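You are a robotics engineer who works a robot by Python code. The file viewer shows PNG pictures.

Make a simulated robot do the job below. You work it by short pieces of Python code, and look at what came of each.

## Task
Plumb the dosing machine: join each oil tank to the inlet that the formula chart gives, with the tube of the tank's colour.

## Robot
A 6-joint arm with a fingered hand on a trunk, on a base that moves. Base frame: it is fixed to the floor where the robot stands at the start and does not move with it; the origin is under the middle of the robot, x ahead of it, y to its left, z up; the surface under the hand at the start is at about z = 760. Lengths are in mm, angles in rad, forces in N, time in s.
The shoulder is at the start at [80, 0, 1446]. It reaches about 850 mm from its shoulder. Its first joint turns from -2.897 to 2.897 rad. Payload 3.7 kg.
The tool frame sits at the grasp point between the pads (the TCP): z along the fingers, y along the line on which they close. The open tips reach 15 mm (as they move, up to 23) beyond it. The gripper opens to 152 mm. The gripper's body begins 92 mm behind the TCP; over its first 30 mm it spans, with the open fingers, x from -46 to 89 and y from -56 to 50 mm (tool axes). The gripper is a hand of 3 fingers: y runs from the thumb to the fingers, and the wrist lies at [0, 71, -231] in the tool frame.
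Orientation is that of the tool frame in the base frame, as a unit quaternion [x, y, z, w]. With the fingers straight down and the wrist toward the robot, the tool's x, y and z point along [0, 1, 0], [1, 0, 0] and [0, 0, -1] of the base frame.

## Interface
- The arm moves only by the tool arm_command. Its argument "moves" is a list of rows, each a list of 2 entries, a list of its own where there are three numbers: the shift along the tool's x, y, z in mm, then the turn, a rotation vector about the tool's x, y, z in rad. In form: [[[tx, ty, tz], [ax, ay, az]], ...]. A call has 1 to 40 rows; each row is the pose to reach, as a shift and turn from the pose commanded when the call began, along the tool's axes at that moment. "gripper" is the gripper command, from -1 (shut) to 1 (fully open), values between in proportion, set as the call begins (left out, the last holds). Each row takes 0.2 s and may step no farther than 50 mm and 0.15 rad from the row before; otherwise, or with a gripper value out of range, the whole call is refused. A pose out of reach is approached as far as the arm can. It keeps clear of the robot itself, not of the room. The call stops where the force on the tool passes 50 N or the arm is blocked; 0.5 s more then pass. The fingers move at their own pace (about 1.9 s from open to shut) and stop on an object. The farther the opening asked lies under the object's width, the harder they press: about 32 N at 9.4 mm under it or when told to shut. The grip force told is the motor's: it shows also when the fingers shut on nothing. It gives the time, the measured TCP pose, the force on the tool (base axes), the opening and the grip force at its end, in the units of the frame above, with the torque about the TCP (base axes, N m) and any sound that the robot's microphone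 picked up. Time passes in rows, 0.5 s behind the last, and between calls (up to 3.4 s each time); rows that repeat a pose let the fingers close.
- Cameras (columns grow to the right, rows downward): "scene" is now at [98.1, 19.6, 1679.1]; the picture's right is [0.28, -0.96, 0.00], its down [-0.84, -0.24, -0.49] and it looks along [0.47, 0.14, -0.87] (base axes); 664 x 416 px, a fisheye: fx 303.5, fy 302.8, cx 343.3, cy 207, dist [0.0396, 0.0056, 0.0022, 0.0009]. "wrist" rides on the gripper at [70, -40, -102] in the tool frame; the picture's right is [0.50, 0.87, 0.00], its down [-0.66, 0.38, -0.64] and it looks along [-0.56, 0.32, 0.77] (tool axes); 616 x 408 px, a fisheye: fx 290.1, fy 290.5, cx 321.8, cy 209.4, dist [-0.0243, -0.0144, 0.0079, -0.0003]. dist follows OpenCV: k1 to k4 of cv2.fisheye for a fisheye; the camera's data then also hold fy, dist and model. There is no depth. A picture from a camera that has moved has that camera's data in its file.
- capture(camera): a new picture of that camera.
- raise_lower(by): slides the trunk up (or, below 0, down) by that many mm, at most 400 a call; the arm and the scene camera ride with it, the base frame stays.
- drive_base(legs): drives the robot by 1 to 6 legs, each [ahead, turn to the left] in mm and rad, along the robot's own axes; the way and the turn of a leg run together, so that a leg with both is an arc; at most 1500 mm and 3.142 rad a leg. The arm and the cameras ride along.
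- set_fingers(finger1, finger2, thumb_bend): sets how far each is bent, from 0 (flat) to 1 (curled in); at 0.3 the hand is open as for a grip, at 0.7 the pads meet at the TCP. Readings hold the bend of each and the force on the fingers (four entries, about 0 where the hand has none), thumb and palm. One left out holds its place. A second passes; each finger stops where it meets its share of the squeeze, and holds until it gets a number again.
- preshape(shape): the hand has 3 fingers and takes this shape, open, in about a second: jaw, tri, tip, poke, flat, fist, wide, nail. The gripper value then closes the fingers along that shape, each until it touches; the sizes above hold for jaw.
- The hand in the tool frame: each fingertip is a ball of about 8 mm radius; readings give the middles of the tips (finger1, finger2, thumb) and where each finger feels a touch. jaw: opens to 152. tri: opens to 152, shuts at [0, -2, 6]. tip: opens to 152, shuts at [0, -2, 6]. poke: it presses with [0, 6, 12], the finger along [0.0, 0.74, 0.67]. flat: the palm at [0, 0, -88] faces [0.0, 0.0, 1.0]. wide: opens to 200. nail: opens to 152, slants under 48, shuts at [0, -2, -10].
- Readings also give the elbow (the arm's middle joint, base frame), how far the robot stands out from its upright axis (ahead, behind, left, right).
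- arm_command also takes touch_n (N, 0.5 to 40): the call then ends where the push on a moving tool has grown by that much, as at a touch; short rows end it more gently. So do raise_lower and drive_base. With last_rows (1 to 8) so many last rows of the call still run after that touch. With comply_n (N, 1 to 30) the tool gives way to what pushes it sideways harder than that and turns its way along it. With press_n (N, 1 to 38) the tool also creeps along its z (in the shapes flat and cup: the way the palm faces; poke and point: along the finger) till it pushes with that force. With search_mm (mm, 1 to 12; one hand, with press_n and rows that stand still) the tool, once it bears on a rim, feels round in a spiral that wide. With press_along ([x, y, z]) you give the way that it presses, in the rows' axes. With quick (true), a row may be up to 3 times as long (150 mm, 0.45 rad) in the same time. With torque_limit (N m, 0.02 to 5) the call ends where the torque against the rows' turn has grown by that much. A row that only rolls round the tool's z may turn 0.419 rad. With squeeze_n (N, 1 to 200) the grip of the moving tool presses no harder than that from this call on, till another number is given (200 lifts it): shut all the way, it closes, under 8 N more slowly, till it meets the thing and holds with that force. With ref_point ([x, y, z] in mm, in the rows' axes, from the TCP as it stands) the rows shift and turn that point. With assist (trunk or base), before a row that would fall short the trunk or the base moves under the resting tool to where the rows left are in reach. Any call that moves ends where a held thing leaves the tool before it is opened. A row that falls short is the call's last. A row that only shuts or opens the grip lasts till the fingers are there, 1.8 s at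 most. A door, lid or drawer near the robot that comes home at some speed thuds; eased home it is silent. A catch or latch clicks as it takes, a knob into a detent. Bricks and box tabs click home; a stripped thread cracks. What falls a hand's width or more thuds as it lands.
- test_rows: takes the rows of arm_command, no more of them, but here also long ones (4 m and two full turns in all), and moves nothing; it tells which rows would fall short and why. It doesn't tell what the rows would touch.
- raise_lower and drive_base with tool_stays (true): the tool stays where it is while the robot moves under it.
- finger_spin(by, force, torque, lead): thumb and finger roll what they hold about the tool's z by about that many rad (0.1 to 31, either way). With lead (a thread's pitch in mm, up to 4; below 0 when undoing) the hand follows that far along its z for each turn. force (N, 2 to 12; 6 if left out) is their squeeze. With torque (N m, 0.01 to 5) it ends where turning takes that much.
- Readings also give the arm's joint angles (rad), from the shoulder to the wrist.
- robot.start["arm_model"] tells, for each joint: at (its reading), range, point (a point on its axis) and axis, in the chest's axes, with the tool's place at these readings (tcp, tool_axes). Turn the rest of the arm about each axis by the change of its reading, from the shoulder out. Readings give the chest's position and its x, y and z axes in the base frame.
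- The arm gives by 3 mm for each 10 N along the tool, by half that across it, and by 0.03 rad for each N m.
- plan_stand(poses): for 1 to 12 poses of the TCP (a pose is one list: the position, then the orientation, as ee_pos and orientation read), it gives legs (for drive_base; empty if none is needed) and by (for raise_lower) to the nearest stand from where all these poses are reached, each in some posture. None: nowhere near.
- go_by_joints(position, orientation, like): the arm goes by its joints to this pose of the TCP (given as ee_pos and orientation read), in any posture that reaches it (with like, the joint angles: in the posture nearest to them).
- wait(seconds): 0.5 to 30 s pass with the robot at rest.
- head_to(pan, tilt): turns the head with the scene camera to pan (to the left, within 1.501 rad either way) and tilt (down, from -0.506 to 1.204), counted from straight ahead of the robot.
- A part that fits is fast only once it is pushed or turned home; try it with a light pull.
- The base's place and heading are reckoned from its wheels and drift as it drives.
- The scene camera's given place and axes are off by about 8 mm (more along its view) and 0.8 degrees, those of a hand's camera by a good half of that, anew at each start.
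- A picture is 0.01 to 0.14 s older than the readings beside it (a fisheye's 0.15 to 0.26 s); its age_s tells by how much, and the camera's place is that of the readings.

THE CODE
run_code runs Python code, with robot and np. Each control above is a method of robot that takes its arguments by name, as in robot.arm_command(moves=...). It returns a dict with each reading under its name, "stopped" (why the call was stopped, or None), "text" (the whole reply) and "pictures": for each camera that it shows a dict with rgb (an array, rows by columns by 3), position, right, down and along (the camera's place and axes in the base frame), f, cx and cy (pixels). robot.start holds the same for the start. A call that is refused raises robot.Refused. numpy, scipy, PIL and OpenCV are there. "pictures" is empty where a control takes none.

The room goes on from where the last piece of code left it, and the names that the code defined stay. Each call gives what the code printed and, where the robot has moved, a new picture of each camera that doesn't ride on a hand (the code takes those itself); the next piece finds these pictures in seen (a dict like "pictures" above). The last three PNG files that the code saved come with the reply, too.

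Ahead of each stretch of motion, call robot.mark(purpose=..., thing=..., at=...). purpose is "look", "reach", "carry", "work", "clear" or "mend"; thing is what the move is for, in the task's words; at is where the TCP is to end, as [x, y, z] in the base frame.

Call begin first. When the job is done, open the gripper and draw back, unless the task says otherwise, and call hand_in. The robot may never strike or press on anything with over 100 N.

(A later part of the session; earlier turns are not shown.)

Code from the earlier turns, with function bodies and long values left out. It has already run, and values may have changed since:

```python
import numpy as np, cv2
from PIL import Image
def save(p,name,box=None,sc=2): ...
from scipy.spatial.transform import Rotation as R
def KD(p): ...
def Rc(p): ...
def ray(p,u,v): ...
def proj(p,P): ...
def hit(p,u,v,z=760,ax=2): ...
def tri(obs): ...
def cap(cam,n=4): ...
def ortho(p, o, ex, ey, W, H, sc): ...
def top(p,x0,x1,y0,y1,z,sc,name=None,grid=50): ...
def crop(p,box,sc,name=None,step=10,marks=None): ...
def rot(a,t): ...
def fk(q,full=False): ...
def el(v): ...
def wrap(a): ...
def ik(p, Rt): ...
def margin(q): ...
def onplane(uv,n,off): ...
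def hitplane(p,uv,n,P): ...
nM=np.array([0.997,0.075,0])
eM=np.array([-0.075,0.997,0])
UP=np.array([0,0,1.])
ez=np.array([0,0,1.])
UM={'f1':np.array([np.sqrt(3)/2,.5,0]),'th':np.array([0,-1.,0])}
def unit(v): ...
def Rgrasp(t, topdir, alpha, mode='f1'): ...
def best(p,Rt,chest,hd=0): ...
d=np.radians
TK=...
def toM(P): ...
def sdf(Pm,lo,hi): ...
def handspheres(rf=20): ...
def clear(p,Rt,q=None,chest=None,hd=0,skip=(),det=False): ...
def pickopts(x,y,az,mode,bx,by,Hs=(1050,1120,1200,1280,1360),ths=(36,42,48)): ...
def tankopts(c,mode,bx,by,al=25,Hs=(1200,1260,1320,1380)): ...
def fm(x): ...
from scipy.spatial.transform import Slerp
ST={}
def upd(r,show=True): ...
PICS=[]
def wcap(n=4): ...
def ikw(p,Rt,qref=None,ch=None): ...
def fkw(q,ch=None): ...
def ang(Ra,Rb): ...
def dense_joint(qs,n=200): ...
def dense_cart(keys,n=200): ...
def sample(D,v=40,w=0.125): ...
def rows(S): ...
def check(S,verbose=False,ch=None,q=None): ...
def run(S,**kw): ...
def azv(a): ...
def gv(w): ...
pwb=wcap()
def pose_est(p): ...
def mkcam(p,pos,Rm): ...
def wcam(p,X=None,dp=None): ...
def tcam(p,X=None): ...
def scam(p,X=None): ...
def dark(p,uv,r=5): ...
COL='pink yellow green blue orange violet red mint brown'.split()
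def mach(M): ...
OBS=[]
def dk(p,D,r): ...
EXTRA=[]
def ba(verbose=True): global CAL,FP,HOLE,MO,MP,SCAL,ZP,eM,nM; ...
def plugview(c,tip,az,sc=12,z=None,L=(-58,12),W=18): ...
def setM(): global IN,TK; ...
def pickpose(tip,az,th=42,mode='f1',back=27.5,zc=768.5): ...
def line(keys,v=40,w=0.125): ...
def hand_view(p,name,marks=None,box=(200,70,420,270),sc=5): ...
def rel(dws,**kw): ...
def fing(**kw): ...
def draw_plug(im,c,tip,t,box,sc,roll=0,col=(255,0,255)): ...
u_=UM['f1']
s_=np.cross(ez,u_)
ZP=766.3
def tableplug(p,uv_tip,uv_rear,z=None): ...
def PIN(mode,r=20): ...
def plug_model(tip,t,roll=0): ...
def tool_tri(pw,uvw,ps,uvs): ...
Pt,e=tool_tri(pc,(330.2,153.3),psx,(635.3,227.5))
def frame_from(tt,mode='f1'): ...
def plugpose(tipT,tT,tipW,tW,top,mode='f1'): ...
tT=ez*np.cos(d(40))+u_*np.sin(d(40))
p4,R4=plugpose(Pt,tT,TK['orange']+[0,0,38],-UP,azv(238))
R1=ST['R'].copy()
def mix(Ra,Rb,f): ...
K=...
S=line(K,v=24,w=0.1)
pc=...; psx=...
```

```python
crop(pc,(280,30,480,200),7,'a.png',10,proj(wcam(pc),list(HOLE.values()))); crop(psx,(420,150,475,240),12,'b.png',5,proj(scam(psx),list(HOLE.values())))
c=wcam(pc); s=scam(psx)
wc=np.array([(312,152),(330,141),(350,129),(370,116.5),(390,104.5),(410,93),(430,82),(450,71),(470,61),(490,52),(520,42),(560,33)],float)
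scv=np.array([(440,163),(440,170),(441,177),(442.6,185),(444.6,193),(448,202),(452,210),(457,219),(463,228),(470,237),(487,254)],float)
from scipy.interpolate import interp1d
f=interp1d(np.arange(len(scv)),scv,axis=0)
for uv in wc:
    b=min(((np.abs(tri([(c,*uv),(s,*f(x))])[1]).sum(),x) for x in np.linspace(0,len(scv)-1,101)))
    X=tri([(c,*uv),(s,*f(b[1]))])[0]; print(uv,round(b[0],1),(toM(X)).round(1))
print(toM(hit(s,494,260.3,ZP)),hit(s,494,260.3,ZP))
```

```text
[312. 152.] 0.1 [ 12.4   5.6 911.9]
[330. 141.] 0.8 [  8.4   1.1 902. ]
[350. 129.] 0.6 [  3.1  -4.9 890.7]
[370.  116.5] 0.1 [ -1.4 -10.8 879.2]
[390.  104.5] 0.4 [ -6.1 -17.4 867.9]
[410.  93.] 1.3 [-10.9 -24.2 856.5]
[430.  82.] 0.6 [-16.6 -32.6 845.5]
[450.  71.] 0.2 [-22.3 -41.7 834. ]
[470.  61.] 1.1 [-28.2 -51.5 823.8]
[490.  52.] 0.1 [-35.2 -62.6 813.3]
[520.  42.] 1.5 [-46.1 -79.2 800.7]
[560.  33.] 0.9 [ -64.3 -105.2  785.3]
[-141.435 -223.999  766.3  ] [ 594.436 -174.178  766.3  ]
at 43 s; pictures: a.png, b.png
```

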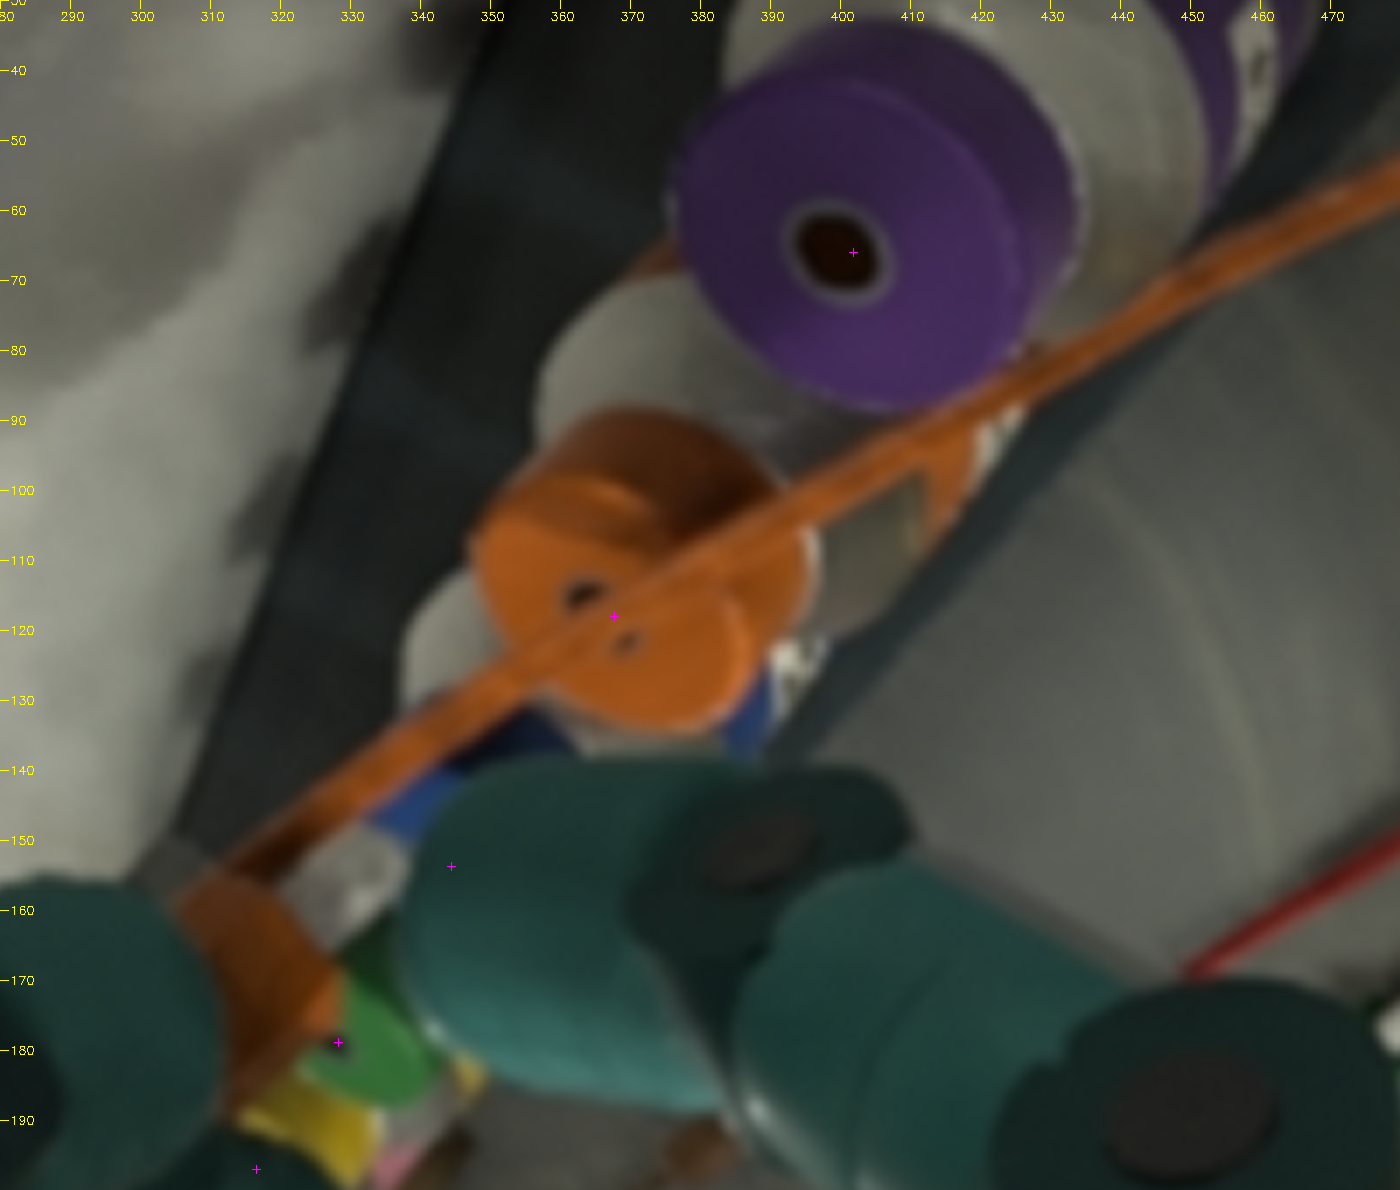

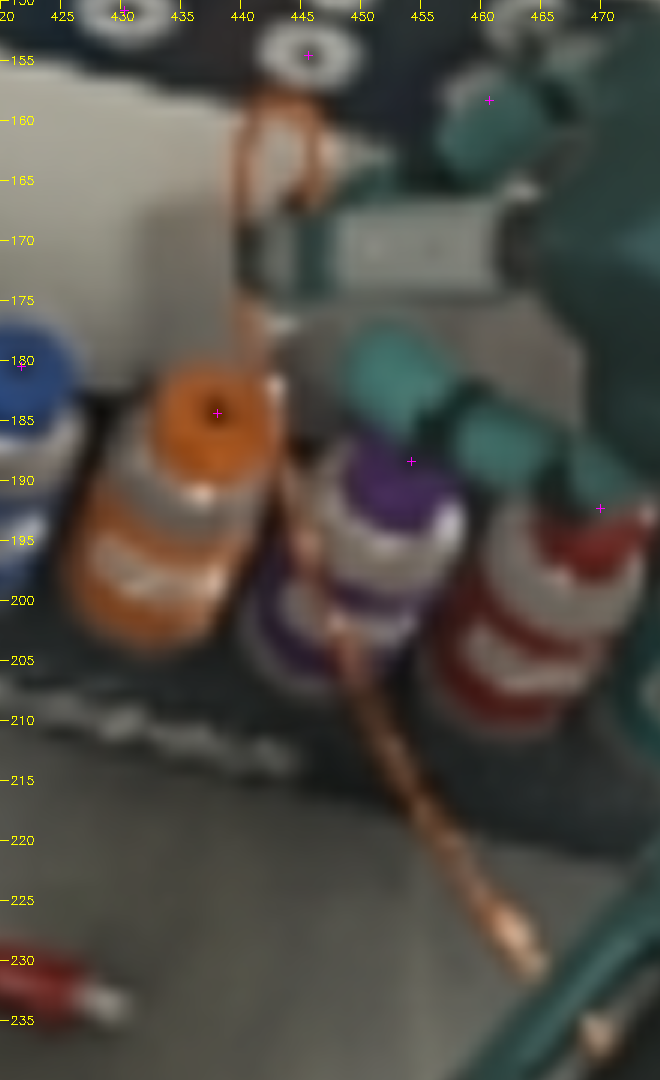

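```python
def addobs(p,names,kind='w',rr=3.6,show=None):
    c=wcam(p) if kind=='w' else scam(p); D={}
    for k in names:
        uv=proj(c,HOLE[k]); r=max(2,int(round(1.3*rr*p['f']/np.linalg.norm(HOLE[k]-c['position']))))
        D[k]=dark(p,uv,r); print(k,np.round(uv,1),np.round(D[k],1))
    OBS.append((p,kind,0,D))
    if show:
        crop(p,show,min(1400/(show[2]-show[0]),1000/(show[3]-show[1])),'a.png',10,list(D.values()))
addobs(pc,['violet',6,5,4],show=(180,30,440,200))
OBS[-1][3]['green']=(328.3,179.2)
OBS[-1][3]['reR']=(519.8,123.3)
addobs(psx,['pink','yellow','green','orange',1,2,3,4,5],'s')
# fingertip and table constraints
def tipcon(x):
    c=tcam(pwb,x[:6]); T=np.array([[23*.866,11.5,6.3],[-23*.866,11.5,6.3],[0,-23,6.3]]); uv=proj(c,T)
    return np.array([(uv[1,0]-311)/0.7,((uv[0,0]+uv[2,0])/2-309.4)/0.7,(uv[1,1]-222.5)/3,(x[24]-766.2)/1.0])
EXTRA[:]=[tipcon]
ba(); setM()
```

```text
violet [401.9  66. ] [399.5  65.8]
6 [216.   68.5] [214.5  69.8]
5 [221.1 124.7] [220.2 125.3]
4 [225.8 160.9] [231.7 165.7]
pink [372.1 169. ] [372.2 169. ]
yellow [388.7 172.8] [388.7 172.5]
green [405.2 176.6] [405.3 176.4]
orange [438.1 184.4] [438.1 184.4]
1 [383.9 140.3] [384.2 140.5]
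2 [399.4 143.7] [399.4 143.6]
3 [414.9 147.2] [415.  147.4]
4 [430.4 150.8] [430.5 151. ]
5 [445.7 154.6] [445.8 154.6]
0 w rms 0.19 max 0.42 [-0.   0.1 -0.3]
1 w rms 0.19 max 0.85 [0.2 0.  0.3]
2 w rms 0.35 max 0.76 [ 0.2 -0.2 -0. ]
3 w rms 0.11 max 0.23 [-0.1  0.1  0.1]
4 s rms 0.13 max 0.3 [ 0.   0.  -0.1]
5 s rms 0.12 max 0.3 [ 0.  -0.1  0.1]
6 w rms 2.19 max 6.3 [-0.3  0.  -0.1]
7 s rms 0.13 max 0.27 [-0.1  0.1  0. ]
CAL [ 1.56   5.709 -0.556 -0.005  0.    -0.001] [0.483 0.436 0.594 0.001 0.002 0.001]
SCAL [ 4.109 -0.615  3.736  0.008 -0.001 -0.004]
M [716.617  61.168   0.086  48.087 871.992  44.122 934.983  59.848   0.104] [0.399 0.367 0.002 0.125 0.732 0.126 0.669 0.235 0.146]
old [-0.437  1.427 -0.006] ZP 766.3930558566067 0.8090249982526921
at 43 s; pictures: a.png
```

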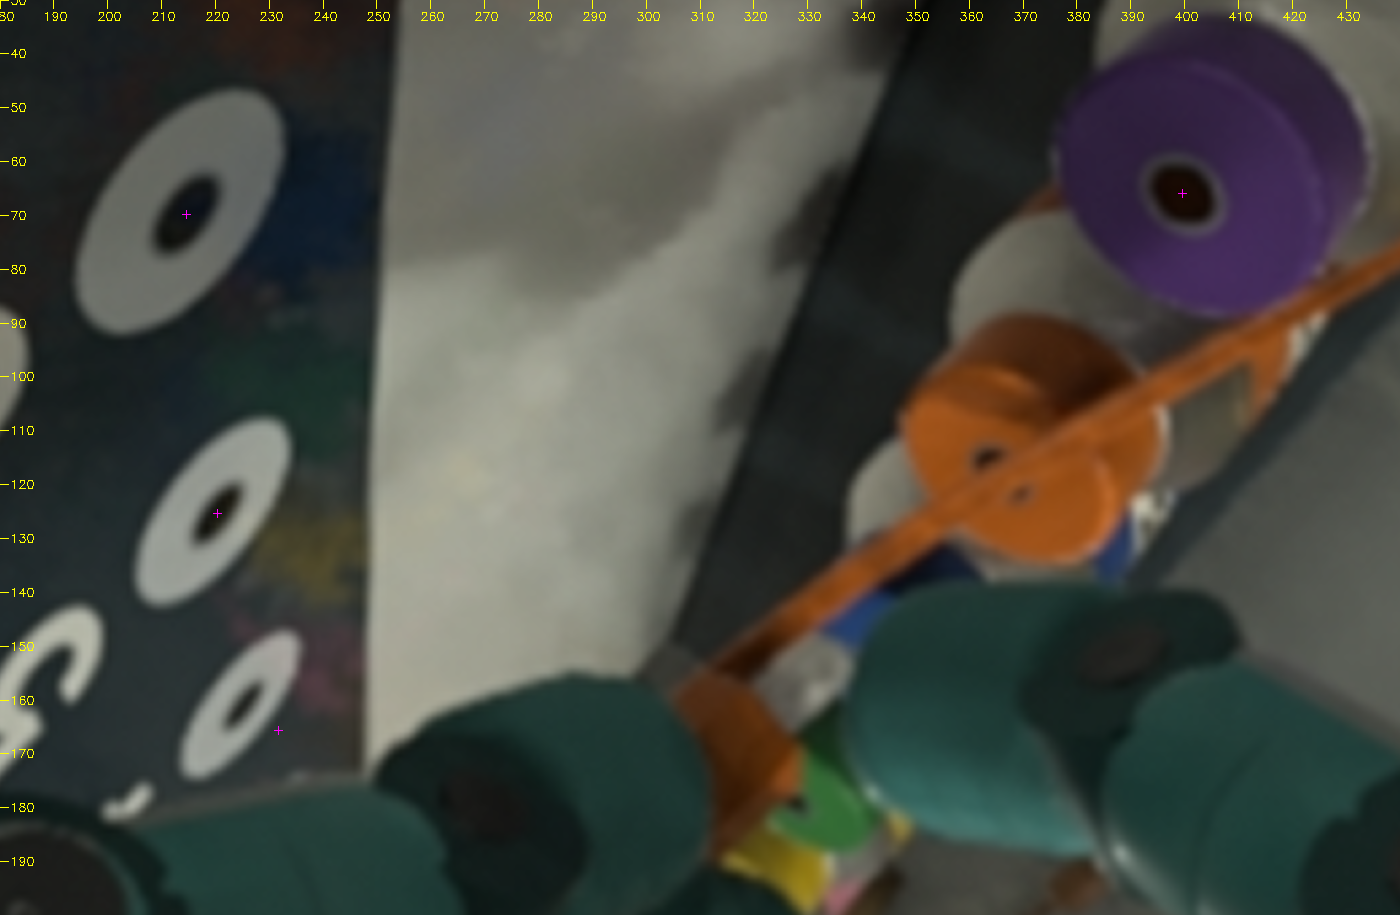

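```python
OBS[6][3][4]=(225.3,161.2); ba(False); setM()
def bright(p,g=1.6): q=dict(p); q['rgb']=np.clip(p['rgb'].astype(float)*g,0,255).astype(np.uint8); return q
def axis_from(P,c,uv,L):
    dd=ray(c,*uv); o=c['position']; b=dd@(P-o); h=np.linalg.norm(P-o-dd*b); return unit(P-(o+dd*(b-np.sqrt(max(L*L-h*h,0)))))
def desc(P,t): print('tip u,s,z',np.round([P@u_,P@s_,P[2]],1),'alpha',round(np.degrees(np.arctan2(t@u_,t[2])),1),'side',round(np.degrees(np.arcsin(t@s_)),1))
ph=PICS[-4]; 
Pt,e=tool_tri(pc,(330.6,154.0),psx,(443.3,177.0)); print(e)
ct=tcam(pc); desc(Pt,axis_from(Pt,ct,(278,208.5),41.5))
tT=unit(Pt-(u_*-10.6+s_*1.5+ez*12.7)); desc(Pt,tT)
box=np.array((265,135,350,220))
a=crop(bright(pc),box,8); b=draw_plug(a.copy(),ct,Pt,tT,box,8)
print([ (i,p['tp'].round()) for i,p in enumerate(PICS)][-6:])
c1=crop(PICS[-4],box,8); c2=draw_plug(c1.copy(),ct,Pt,tT,box,8)
Image.fromarray(np.vstack([np.hstack([a,b]),np.hstack([c1,c2])])).save('a.png')
crop(psx,(432,165,455,190),30,'b.png',2)
```

```text
CAL [ 1.538  5.749 -0.674 -0.005  0.    -0.001] [0.482 0.432 0.592 0.001 0.001 0.001]
SCAL [ 4.138 -1.207  3.654  0.008 -0.001 -0.004]
M [716.633  61.216   0.085  48.081 872.069  44.11  935.002  59.993   0.139] [0.403 0.363 0.002 0.125 0.733 0.126 0.666 0.229 0.146]
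old [-0.425  1.173 -0.006] ZP 766.4544926726807 0.8113489469051516
[array([ 2.5, -0.1]), array([-0. , -0.5])]
tip u,s,z [10.3  2.9 32. ] alpha 43.0 side 2.9
tip u,s,z [10.3  2.9 32. ] alpha 47.2 side 2.9
[(13, array([ 676., -285.,  809.])), (14, array([ 676., -285.,  809.])), (15, array([ 569., -314., 1159.])), (16, array([ 569., -314., 1158.])), (17, array([ 569., -314., 1158.])), (18, array([716.,  45., 942.]))]
at 43 s; pictures: a.png, b.png
```

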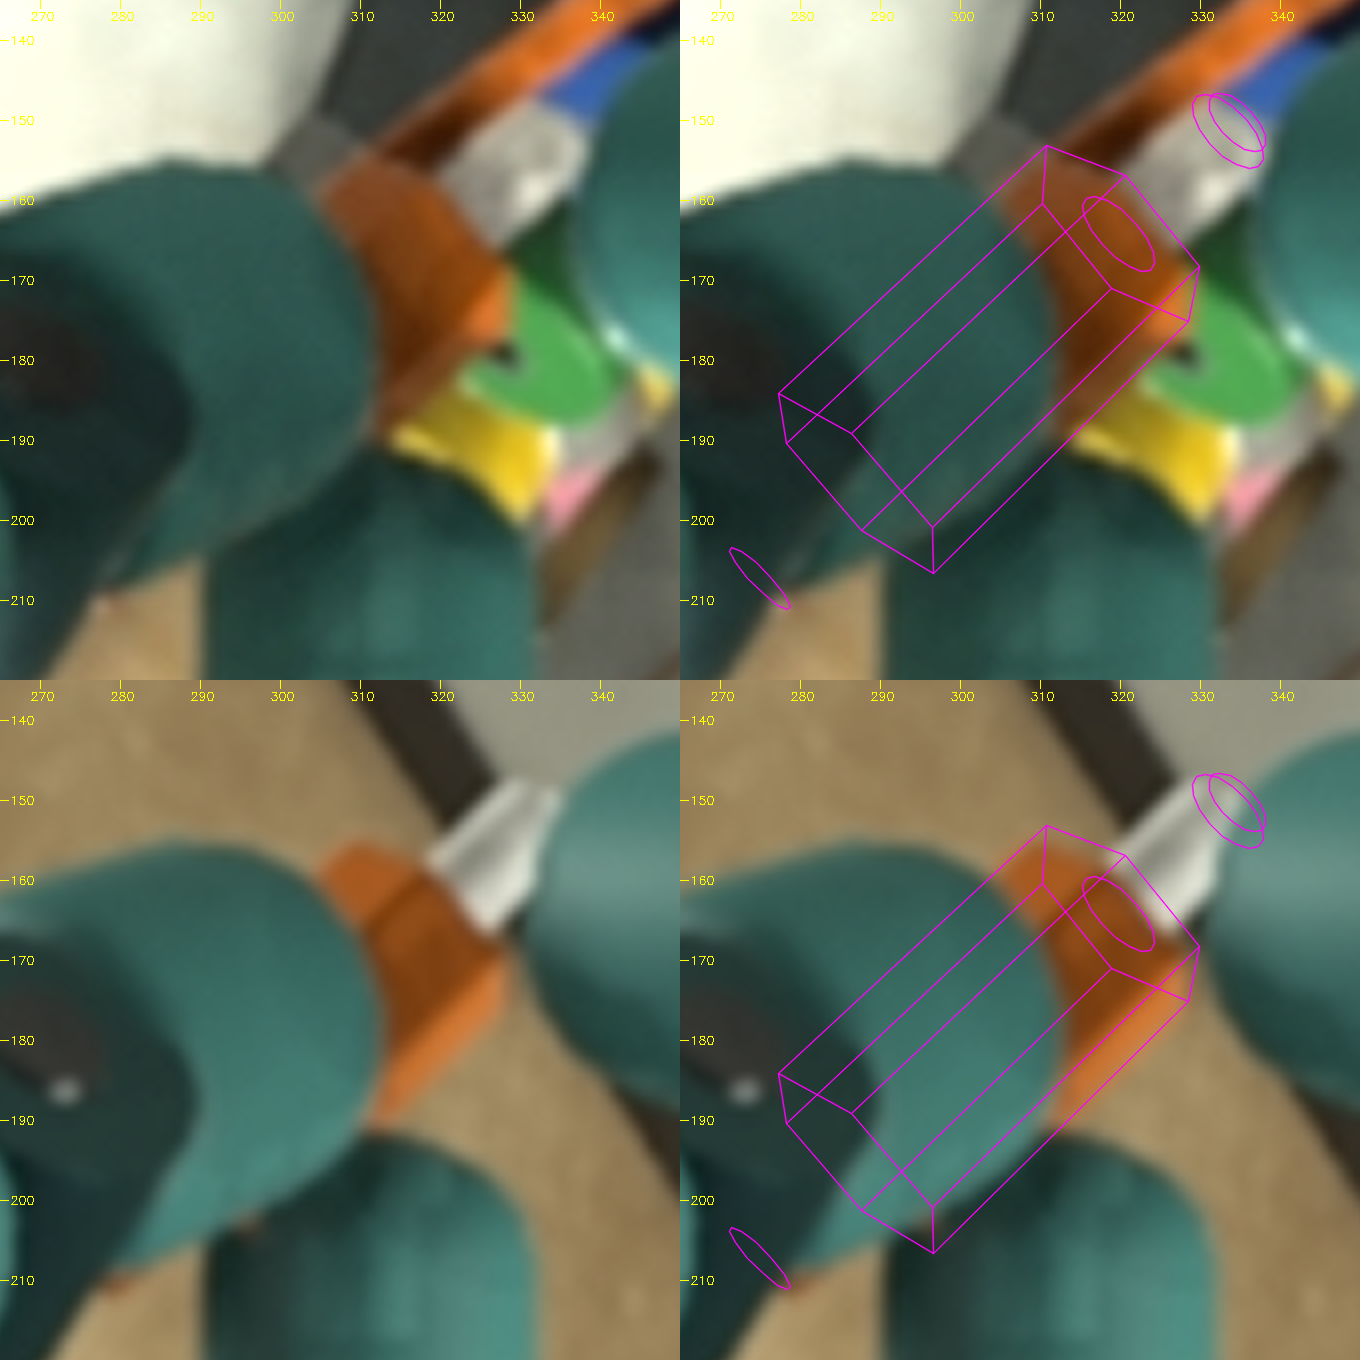

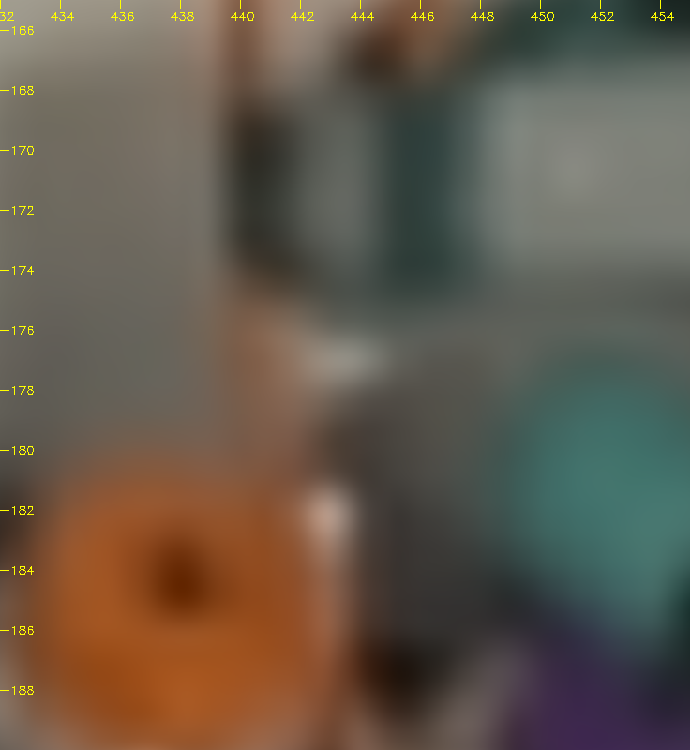

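```python
ct=tcam(pc); Pt=ct['position']+ray(ct,330.6,153.8)*157; tT=axis_from(Pt,ct,(277.5,208.5),41.5); desc(Pt,tT)
tT=unit(ez*np.cos(d(42))+u_*np.sin(d(42))+s_*0.05)
H_=TK['orange']; top_=azv(238)
def at(off): return plugpose(Pt,tT,H_+nM*off[0]+eM*off[1]+ez*off[2],-UP,top_)
S=line([at((15,-9,24)),at((16,-9,8)),at((8,-4,6.5)),at((0,0,6.5))],v=8,w=0.05)
def tipnow(p): t,Rt=pose_est(p); return t+Rt@Pt,Rt@tT
if check(S):
    run(S); pc=wcap(); psx=cap('scene',4)
    tw,ax=tipnow(pc); print(tw-H_,ax)
    c=wcam(pc); crop(bright(pc,1.3),(270,90,400,200),9,'a.png',10,proj(c,[H_,tw,tw+ax*3.3,tw+ax*(tw[2]-H_[2])]))
    crop(psx,(415,150,475,240),10,'b.png',5)
```

```text
tip u,s,z [ 9.9  3.7 33.7] alpha 46.8 side 0.9
rows 9 margin 0.16 clear 22.5 dq 0.05 q end [ 0.538  0.413  0.     1.372  0.968 -0.948  2.749]
t 45.3 stop: None p [708.0, 47.2, 911.7] F [0.3, -1.4, 1.0] w 13.0 gf 16.1 bend [0.62, 0.67, 0.69] ff [0.0, 16.2, 0.0, 0.0, 16.3, 0.0]
    {'touch': [None, [-11.1, 2.4, 10.4], [-4.9, -8.9, 12.3]], "joints allow a turn about the tool's z of": [0.175, -1.745]}
[-1.471 -0.389  8.133] [-0.008 -0.001 -1.   ]
at 45 s; pictures: scene, a.png, b.png
```

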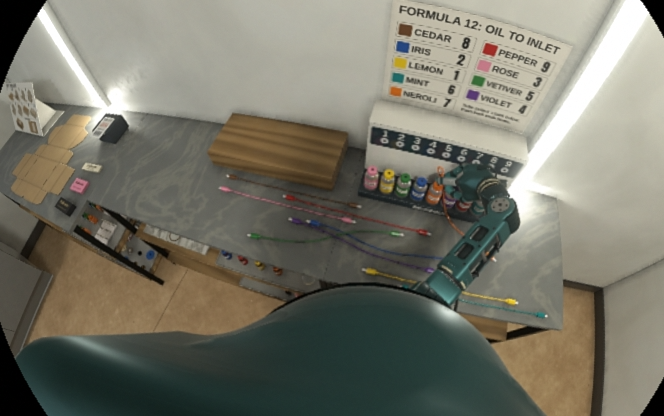

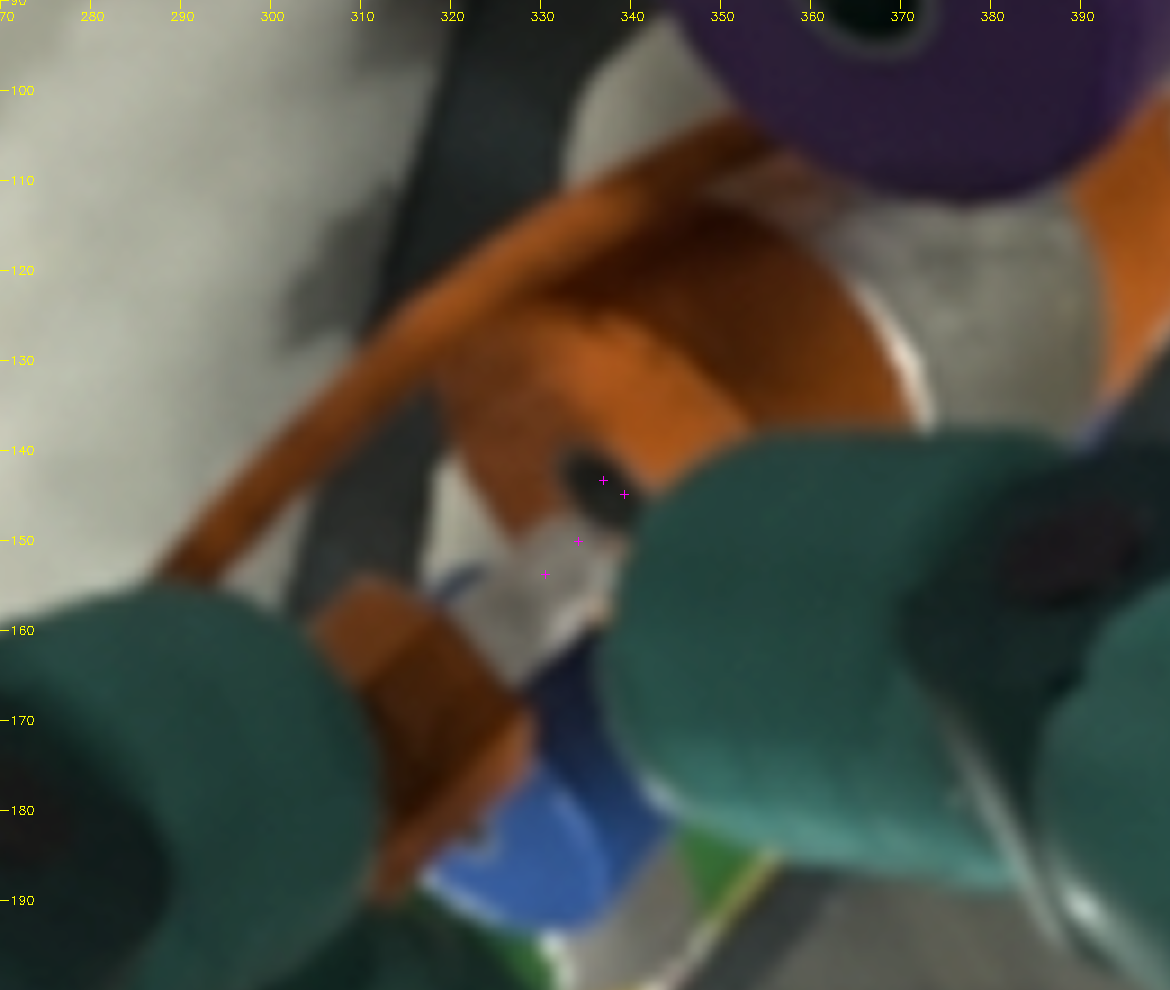

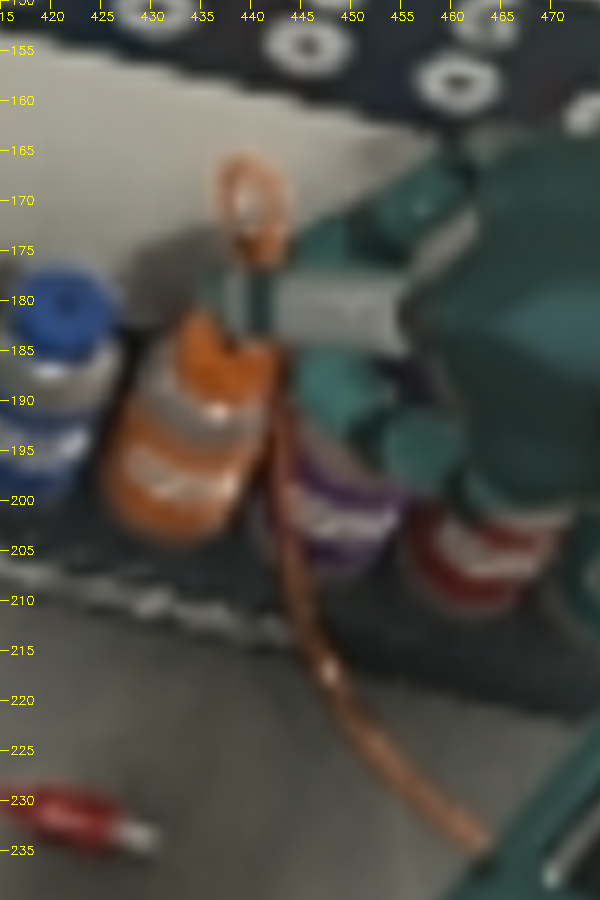

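```python
def hole_obs(p,uv,key):
    c=wcam(p); H=HOLE[key]; n=UP if key in COL else nM
    return hitplane(c,uv,n,H)
Ho=hole_obs(pc,(336.8,144.3),'orange'); print(Ho-H_)
e=(0.5*(Ho+H_)-tw)*[1,1,0]; print(e)
robot.mark(purpose='work',thing='push the orange plug into the NEROLI tank',at=(ST['p']-[0,0,17]).round().tolist())
r=rel([e+[0,0,-k] for k in(1,2.5,4,5,6,7,8,9,10,11,12.5,14,15.5,17)],touch_n=2.5)
def look_ins(key,name='a.png',g=1.3):
    global pc,tw,ax
    pc=wcap(); tw,ax=tipnow(pc); H=HOLE[key]; print('tip-hole (n,e,z)',np.round([(tw-H)@nM,(tw-H)@eM,(tw-H)[2]],1),'axis',ax)
    c=wcam(pc); return crop(bright(pc,g),(280,110,380,200),9,name,10,proj(c,[H,tw]))
look_ins('orange')
```

```text
[-0.213  0.81   0.   ]
[ 1.365  0.794 -0.   ]
t 47.5 stop: stopped in row 9: the force on the tool changed by as much as was asked; the commanded pose now lies on the row's line, as far along as the tool got p [708.3, 47.8, 904.4] F [0.3, 0.5, 0.8] w 13.0 gf 16.1 bend [0.62, 0.67, 0.69] ff [0.0, 16.2, 0.0, 0.1, 16.2, 0.1]
    {'touch': [None, [-9.9, 2.1, 9.8], [-4.9, -9.1, 13.2]], "joints allow a turn about the tool's z of": [0.175, -1.571], 'stopped in row 9': "the force on the tool changed by as much as was asked; the commanded pose now lies on the row's line, as far along as the tool got"}
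tip-hole (n,e,z) [-2.   0.5  1.5] axis [-0.008  0.    -1.   ]
at 48 s; pictures: scene, a.png
```

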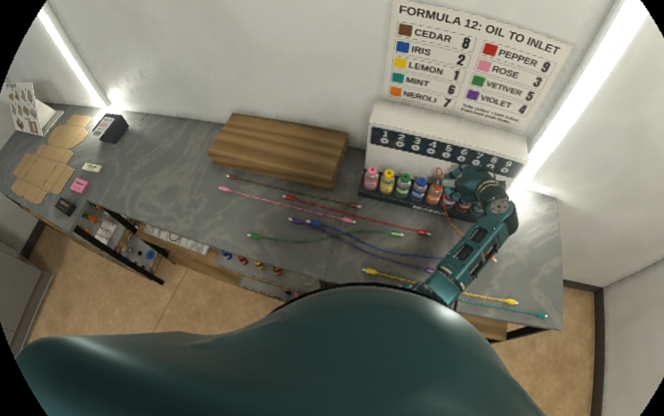

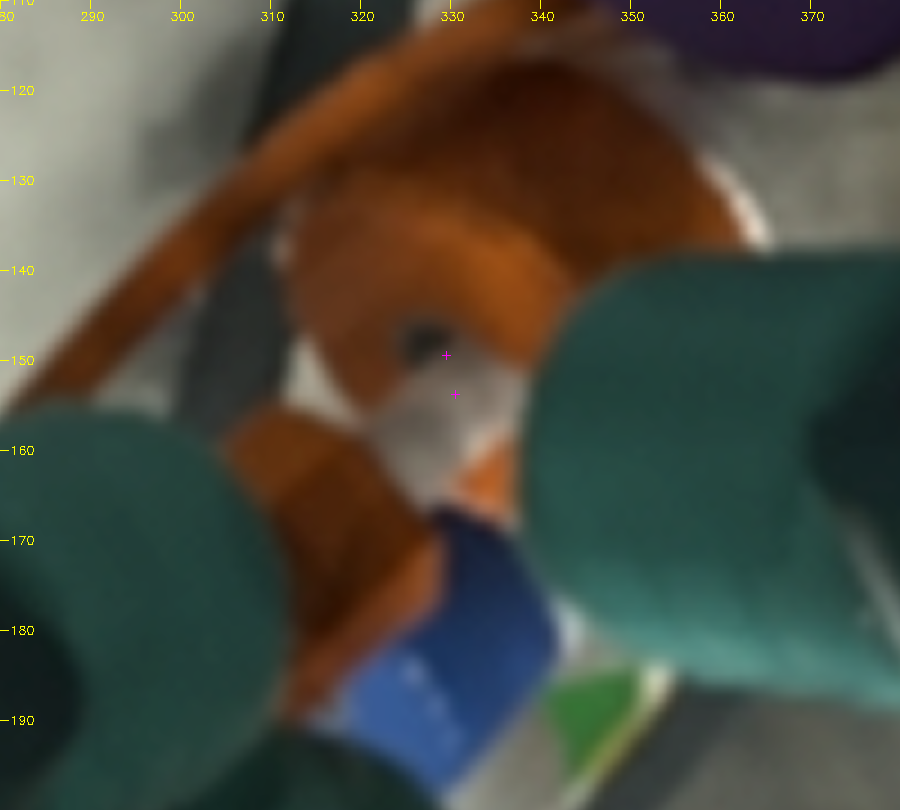

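```python
e=nM*2.6-eM*0.3
r=rel([e*0.6+[0,0,0.3],e+[0,0,0.3]]+[e+[0,0,-k] for k in(1,2,3,4.5,6,7.5,9,10.5)],touch_n=4)
look_ins('orange')
```

```text
t 49.3 stop: stopped in row 6: the force on the tool changed by as much as was asked; the commanded pose now lies on the row's line, as far along as the tool got p [711.3, 47.7, 903.6] F [-0.1, 0.7, 0.3] w 13.0 gf 16.1 bend [0.62, 0.67, 0.69] ff [0.0, 16.6, 0.0, 0.0, 16.0, 0.1]
    {'touch': [None, [-10.3, 2.2, 10.1], [-4.8, -8.9, 13.5]], "joints allow a turn about the tool's z of": [0.175, -1.571], 'stopped in row 6': "the force on the tool changed by as much as was asked; the commanded pose now lies on the row's line, as far along as the tool got"}
tip-hole (n,e,z) [1.4 0.2 1.1] axis [-0.009  0.001 -1.   ]
at 49 s; pictures: scene, a.png
```

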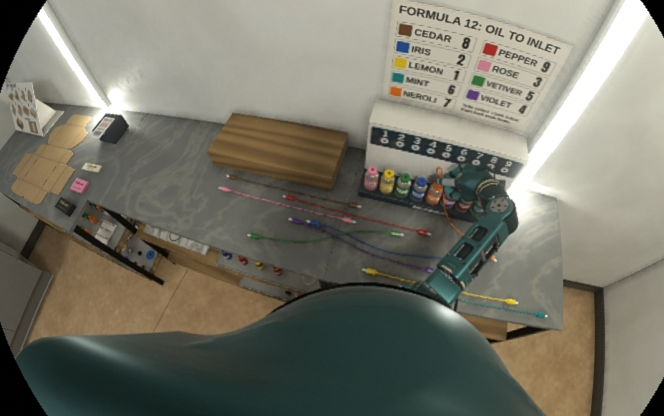

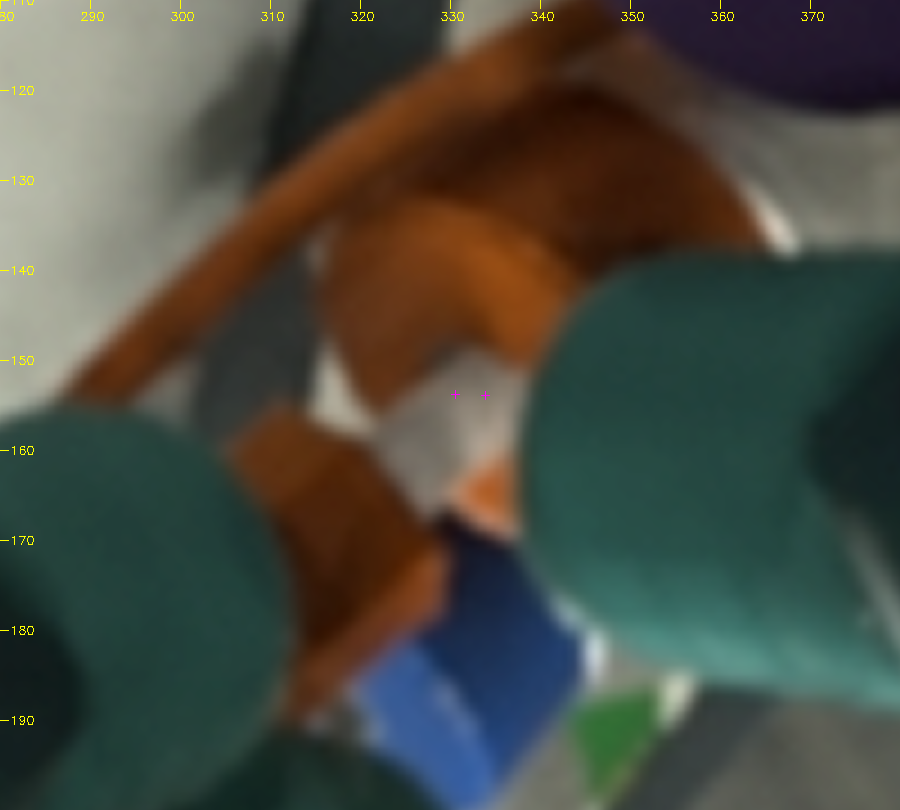

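```python
def press(dirw,n,search=None,nrows=6,**kw):
    a=(ST['R'].T@unit(dirw)).round(4).tolist()
    if search: kw['search_mm']=search
    r=robot.arm_command(moves=[[[0,0,0],[0,0,0]]]*nrows,press_n=n,press_along=a,**kw); upd(r); return r
r=press(-UP,10,4); print(r['text'][-600:])
look_ins('orange')
```

```text
t 55.3 stop: stopped in row 6: it sank and bears again, or is held from two sides; the commanded pose is now the measured one p [711.7, 48.1, 899.2] F [-2.3, -1.0, 1.0] w 13.0 gf 16.9 bend [0.62, 0.67, 0.69] ff [0.0, 17.8, 0.0, 0.0, 16.1, 0.0]
    {'mean force': [0.14, 0.36, 4.51], 'touch': [None, [-10.8, 1.8, 9.9], [-4.9, -8.2, 12.7]], "joints allow a turn about the tool's z of": [0.175, -1.396], 'the tool went since the first touch': [-0.7, 1.4, -6.0], 'stopped in row 6': 'it sank and bears again, or is held from two sides; the commanded pose is now the measured one'}
angles: [0.552, 0.405, 0.0, 1.307, 1.075, -0.906, 2.66]
elbow: [313.5, 56.7, 1030.6]
joints allow a turn about the tool's z of: [0.175, -1.396]
the tool went since the first touch: [-0.7, 1.4, -6.0]
trunk travel left (down, up): [-691.0, 149.0]
robot x, y, heading: [84.9, 129.8, 0.069]
stands out: [653.0, 268.0, 304.0, 304.0]
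chest position: [85.5, 128.7, 1330.7]
chest axes: [[0.9977, 0.0671, 0.0002], [-0.0671, 0.9977, 0.0002], [-0.0002, -0.0002, 1.0]]
head pan, tilt: [0.281, 1.061]
stopped in row 6: it sank and bears again, or is held from two sides; the commanded pose is now the measured one
tip-hole (n,e,z) [ 2.5  1.8 -4.2] axis [ 0.033  0.042 -0.999]
at 55 s; pictures: scene, a.png
```

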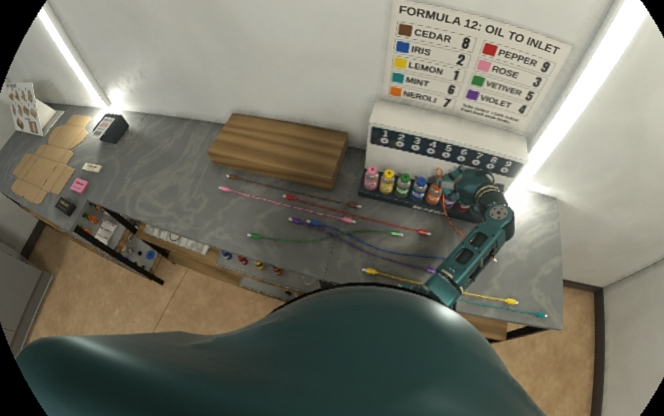

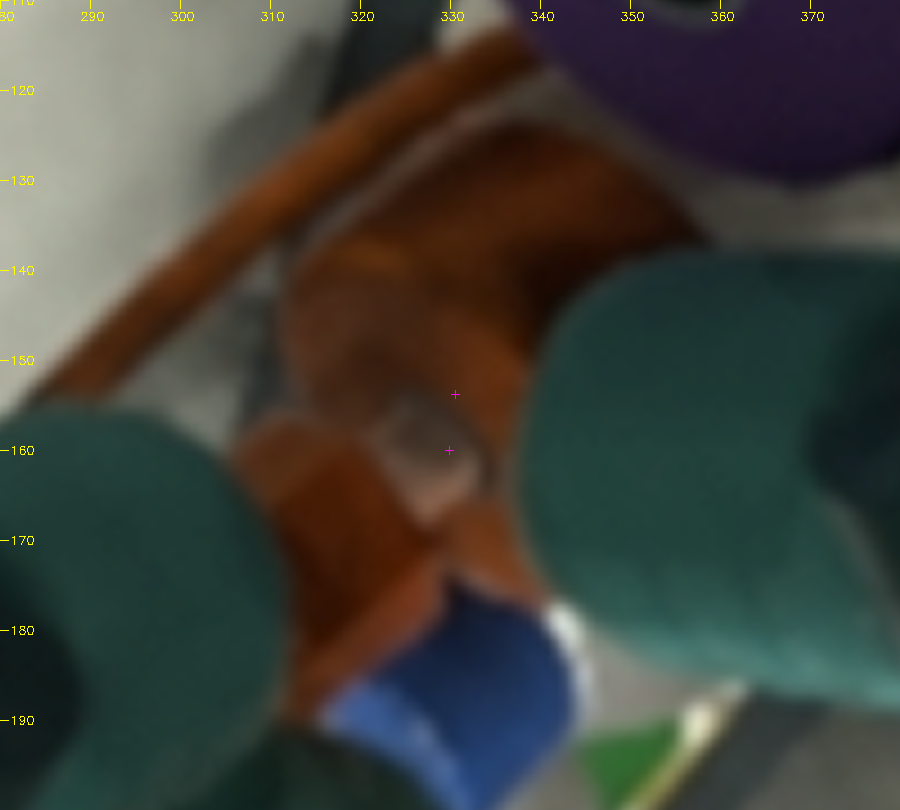

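```python
r=press(-UP,18,None,8)
look_ins('orange',g=1.8)
```

```text
t 57.1 stop: None p [710.2, 48.1, 893.1] F [-4.0, -1.2, 15.5] w 13.2 gf 17.3 bend [0.62, 0.67, 0.69] ff [0.0, 19.1, 0.0, 0.1, 16.3, 0.1]
    {'mean force': [-2.79, -1.16, 13.09], 'touch': [None, [-10.2, 2.2, 9.9], [-5.1, -7.6, 11.1]], "joints allow a turn about the tool's z of": [0.175, -1.222]}
tip-hole (n,e,z) [ 2.   2.1 -9.4] axis [ 0.047  0.052 -0.998]
at 57 s; pictures: scene, a.png
```

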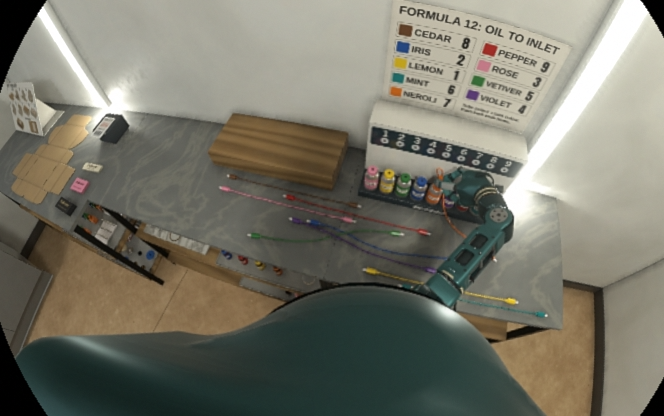

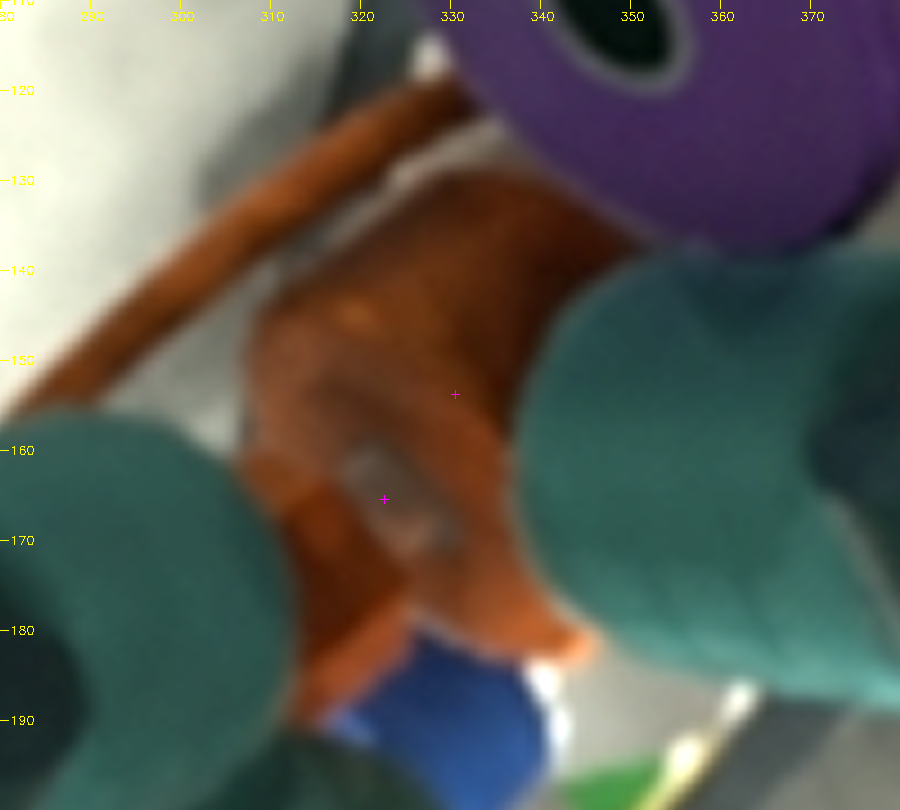

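```python
def pressrows(dirw,n,dws,**kw):
    a=(ST['R'].T@unit(dirw)).round(4).tolist()
    return upd(robot.arm_command(moves=[[(ST['R'].T@np.array(x,float)).round(2).tolist(),[0,0,0]] for x in dws],press_n=n,press_along=a,**kw))
e=np.array([-2.6,-1.0,0])
r=pressrows(-UP,12,[e*k for k in(.35,.7,1,1,1,1,1)]); print(r['torque'])
look_ins('orange',g=1.8)
```

```text
t 58.9 stop: None p [711.0, 47.4, 893.5] F [0.2, -0.6, 11.2] w 13.2 gf 17.5 bend [0.62, 0.67, 0.68] ff [0.1, 18.1, 0.0, 0.0, 17.4, 0.0]
    {'mean force': [-0.77, -0.81, 11.71], 'touch': [None, [-9.8, 2.0, 9.7], [-4.6, -8.1, 11.8]], "joints allow a turn about the tool's z of": [0.175, -1.222]}
[0.15, -0.11, 0.01]
tip-hole (n,e,z) [ 2.4  1.3 -9.8] axis [ 0.045  0.049 -0.998]
at 59 s; pictures: scene, a.png
```

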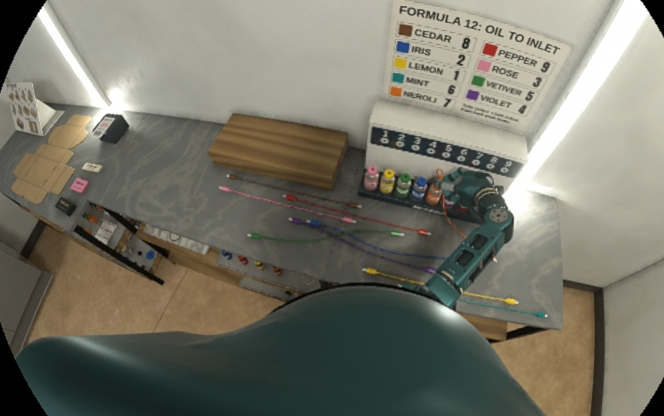

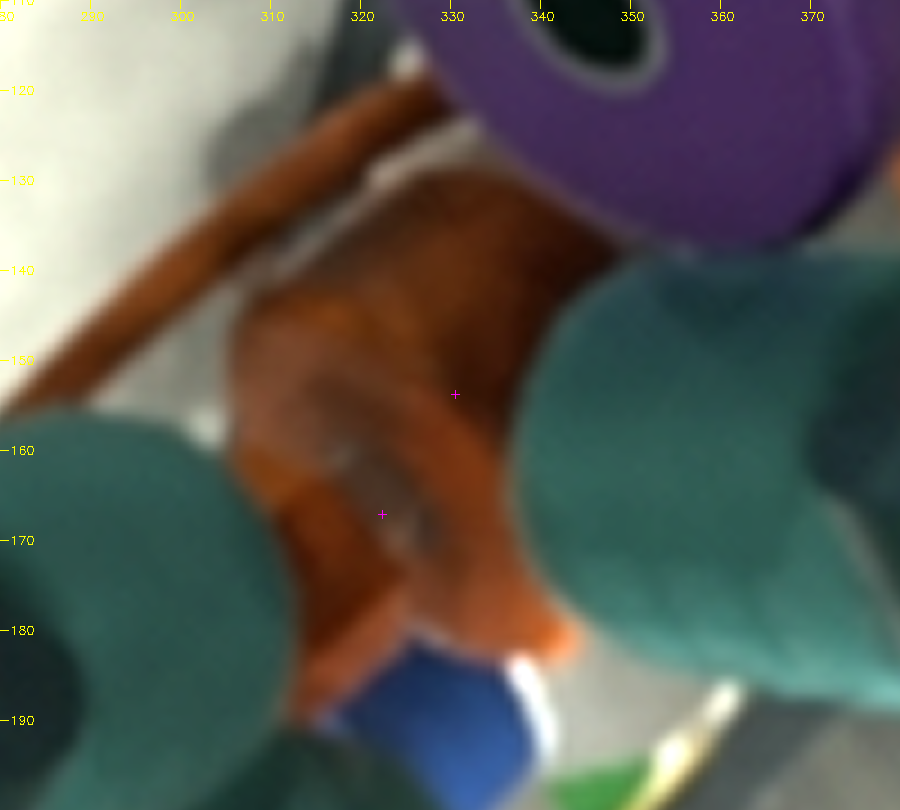

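```python
pc=wcap(12); c=wcam(pc); box=np.array((290,130,360,200)); ims=[]
def circ(im,c,P,n,r,box,sc,col=(0,255,255)):
    a=unit(np.cross(n,[.3,.5,.1])); b=np.cross(n,a); Q=np.array([P+r*(a*np.cos(x)+b*np.sin(x)) for x in np.linspace(0,6.283,40)])
    cv2.polylines(im,[((proj(c,Q)-box[:2])*sc).round().astype(np.int32)],True,col,1,cv2.LINE_AA)
base=crop(bright(pc,2.2),box,10)
for gap in(None,1,3,5):
    im=base.copy()
    if gap is not None:
        draw_plug(im,c,H_+UP*(gap-8.7),-UP,box,10,0.3); circ(im,c,H_,UP,13,box,10); circ(im,c,H_,UP,4.1,box,10)
    ims.append(im)
Image.fromarray(np.vstack([np.hstack(ims[:2]),np.hstack(ims[2:])])).save('a.png')
```

```text
at 59 s; pictures: a.png
```

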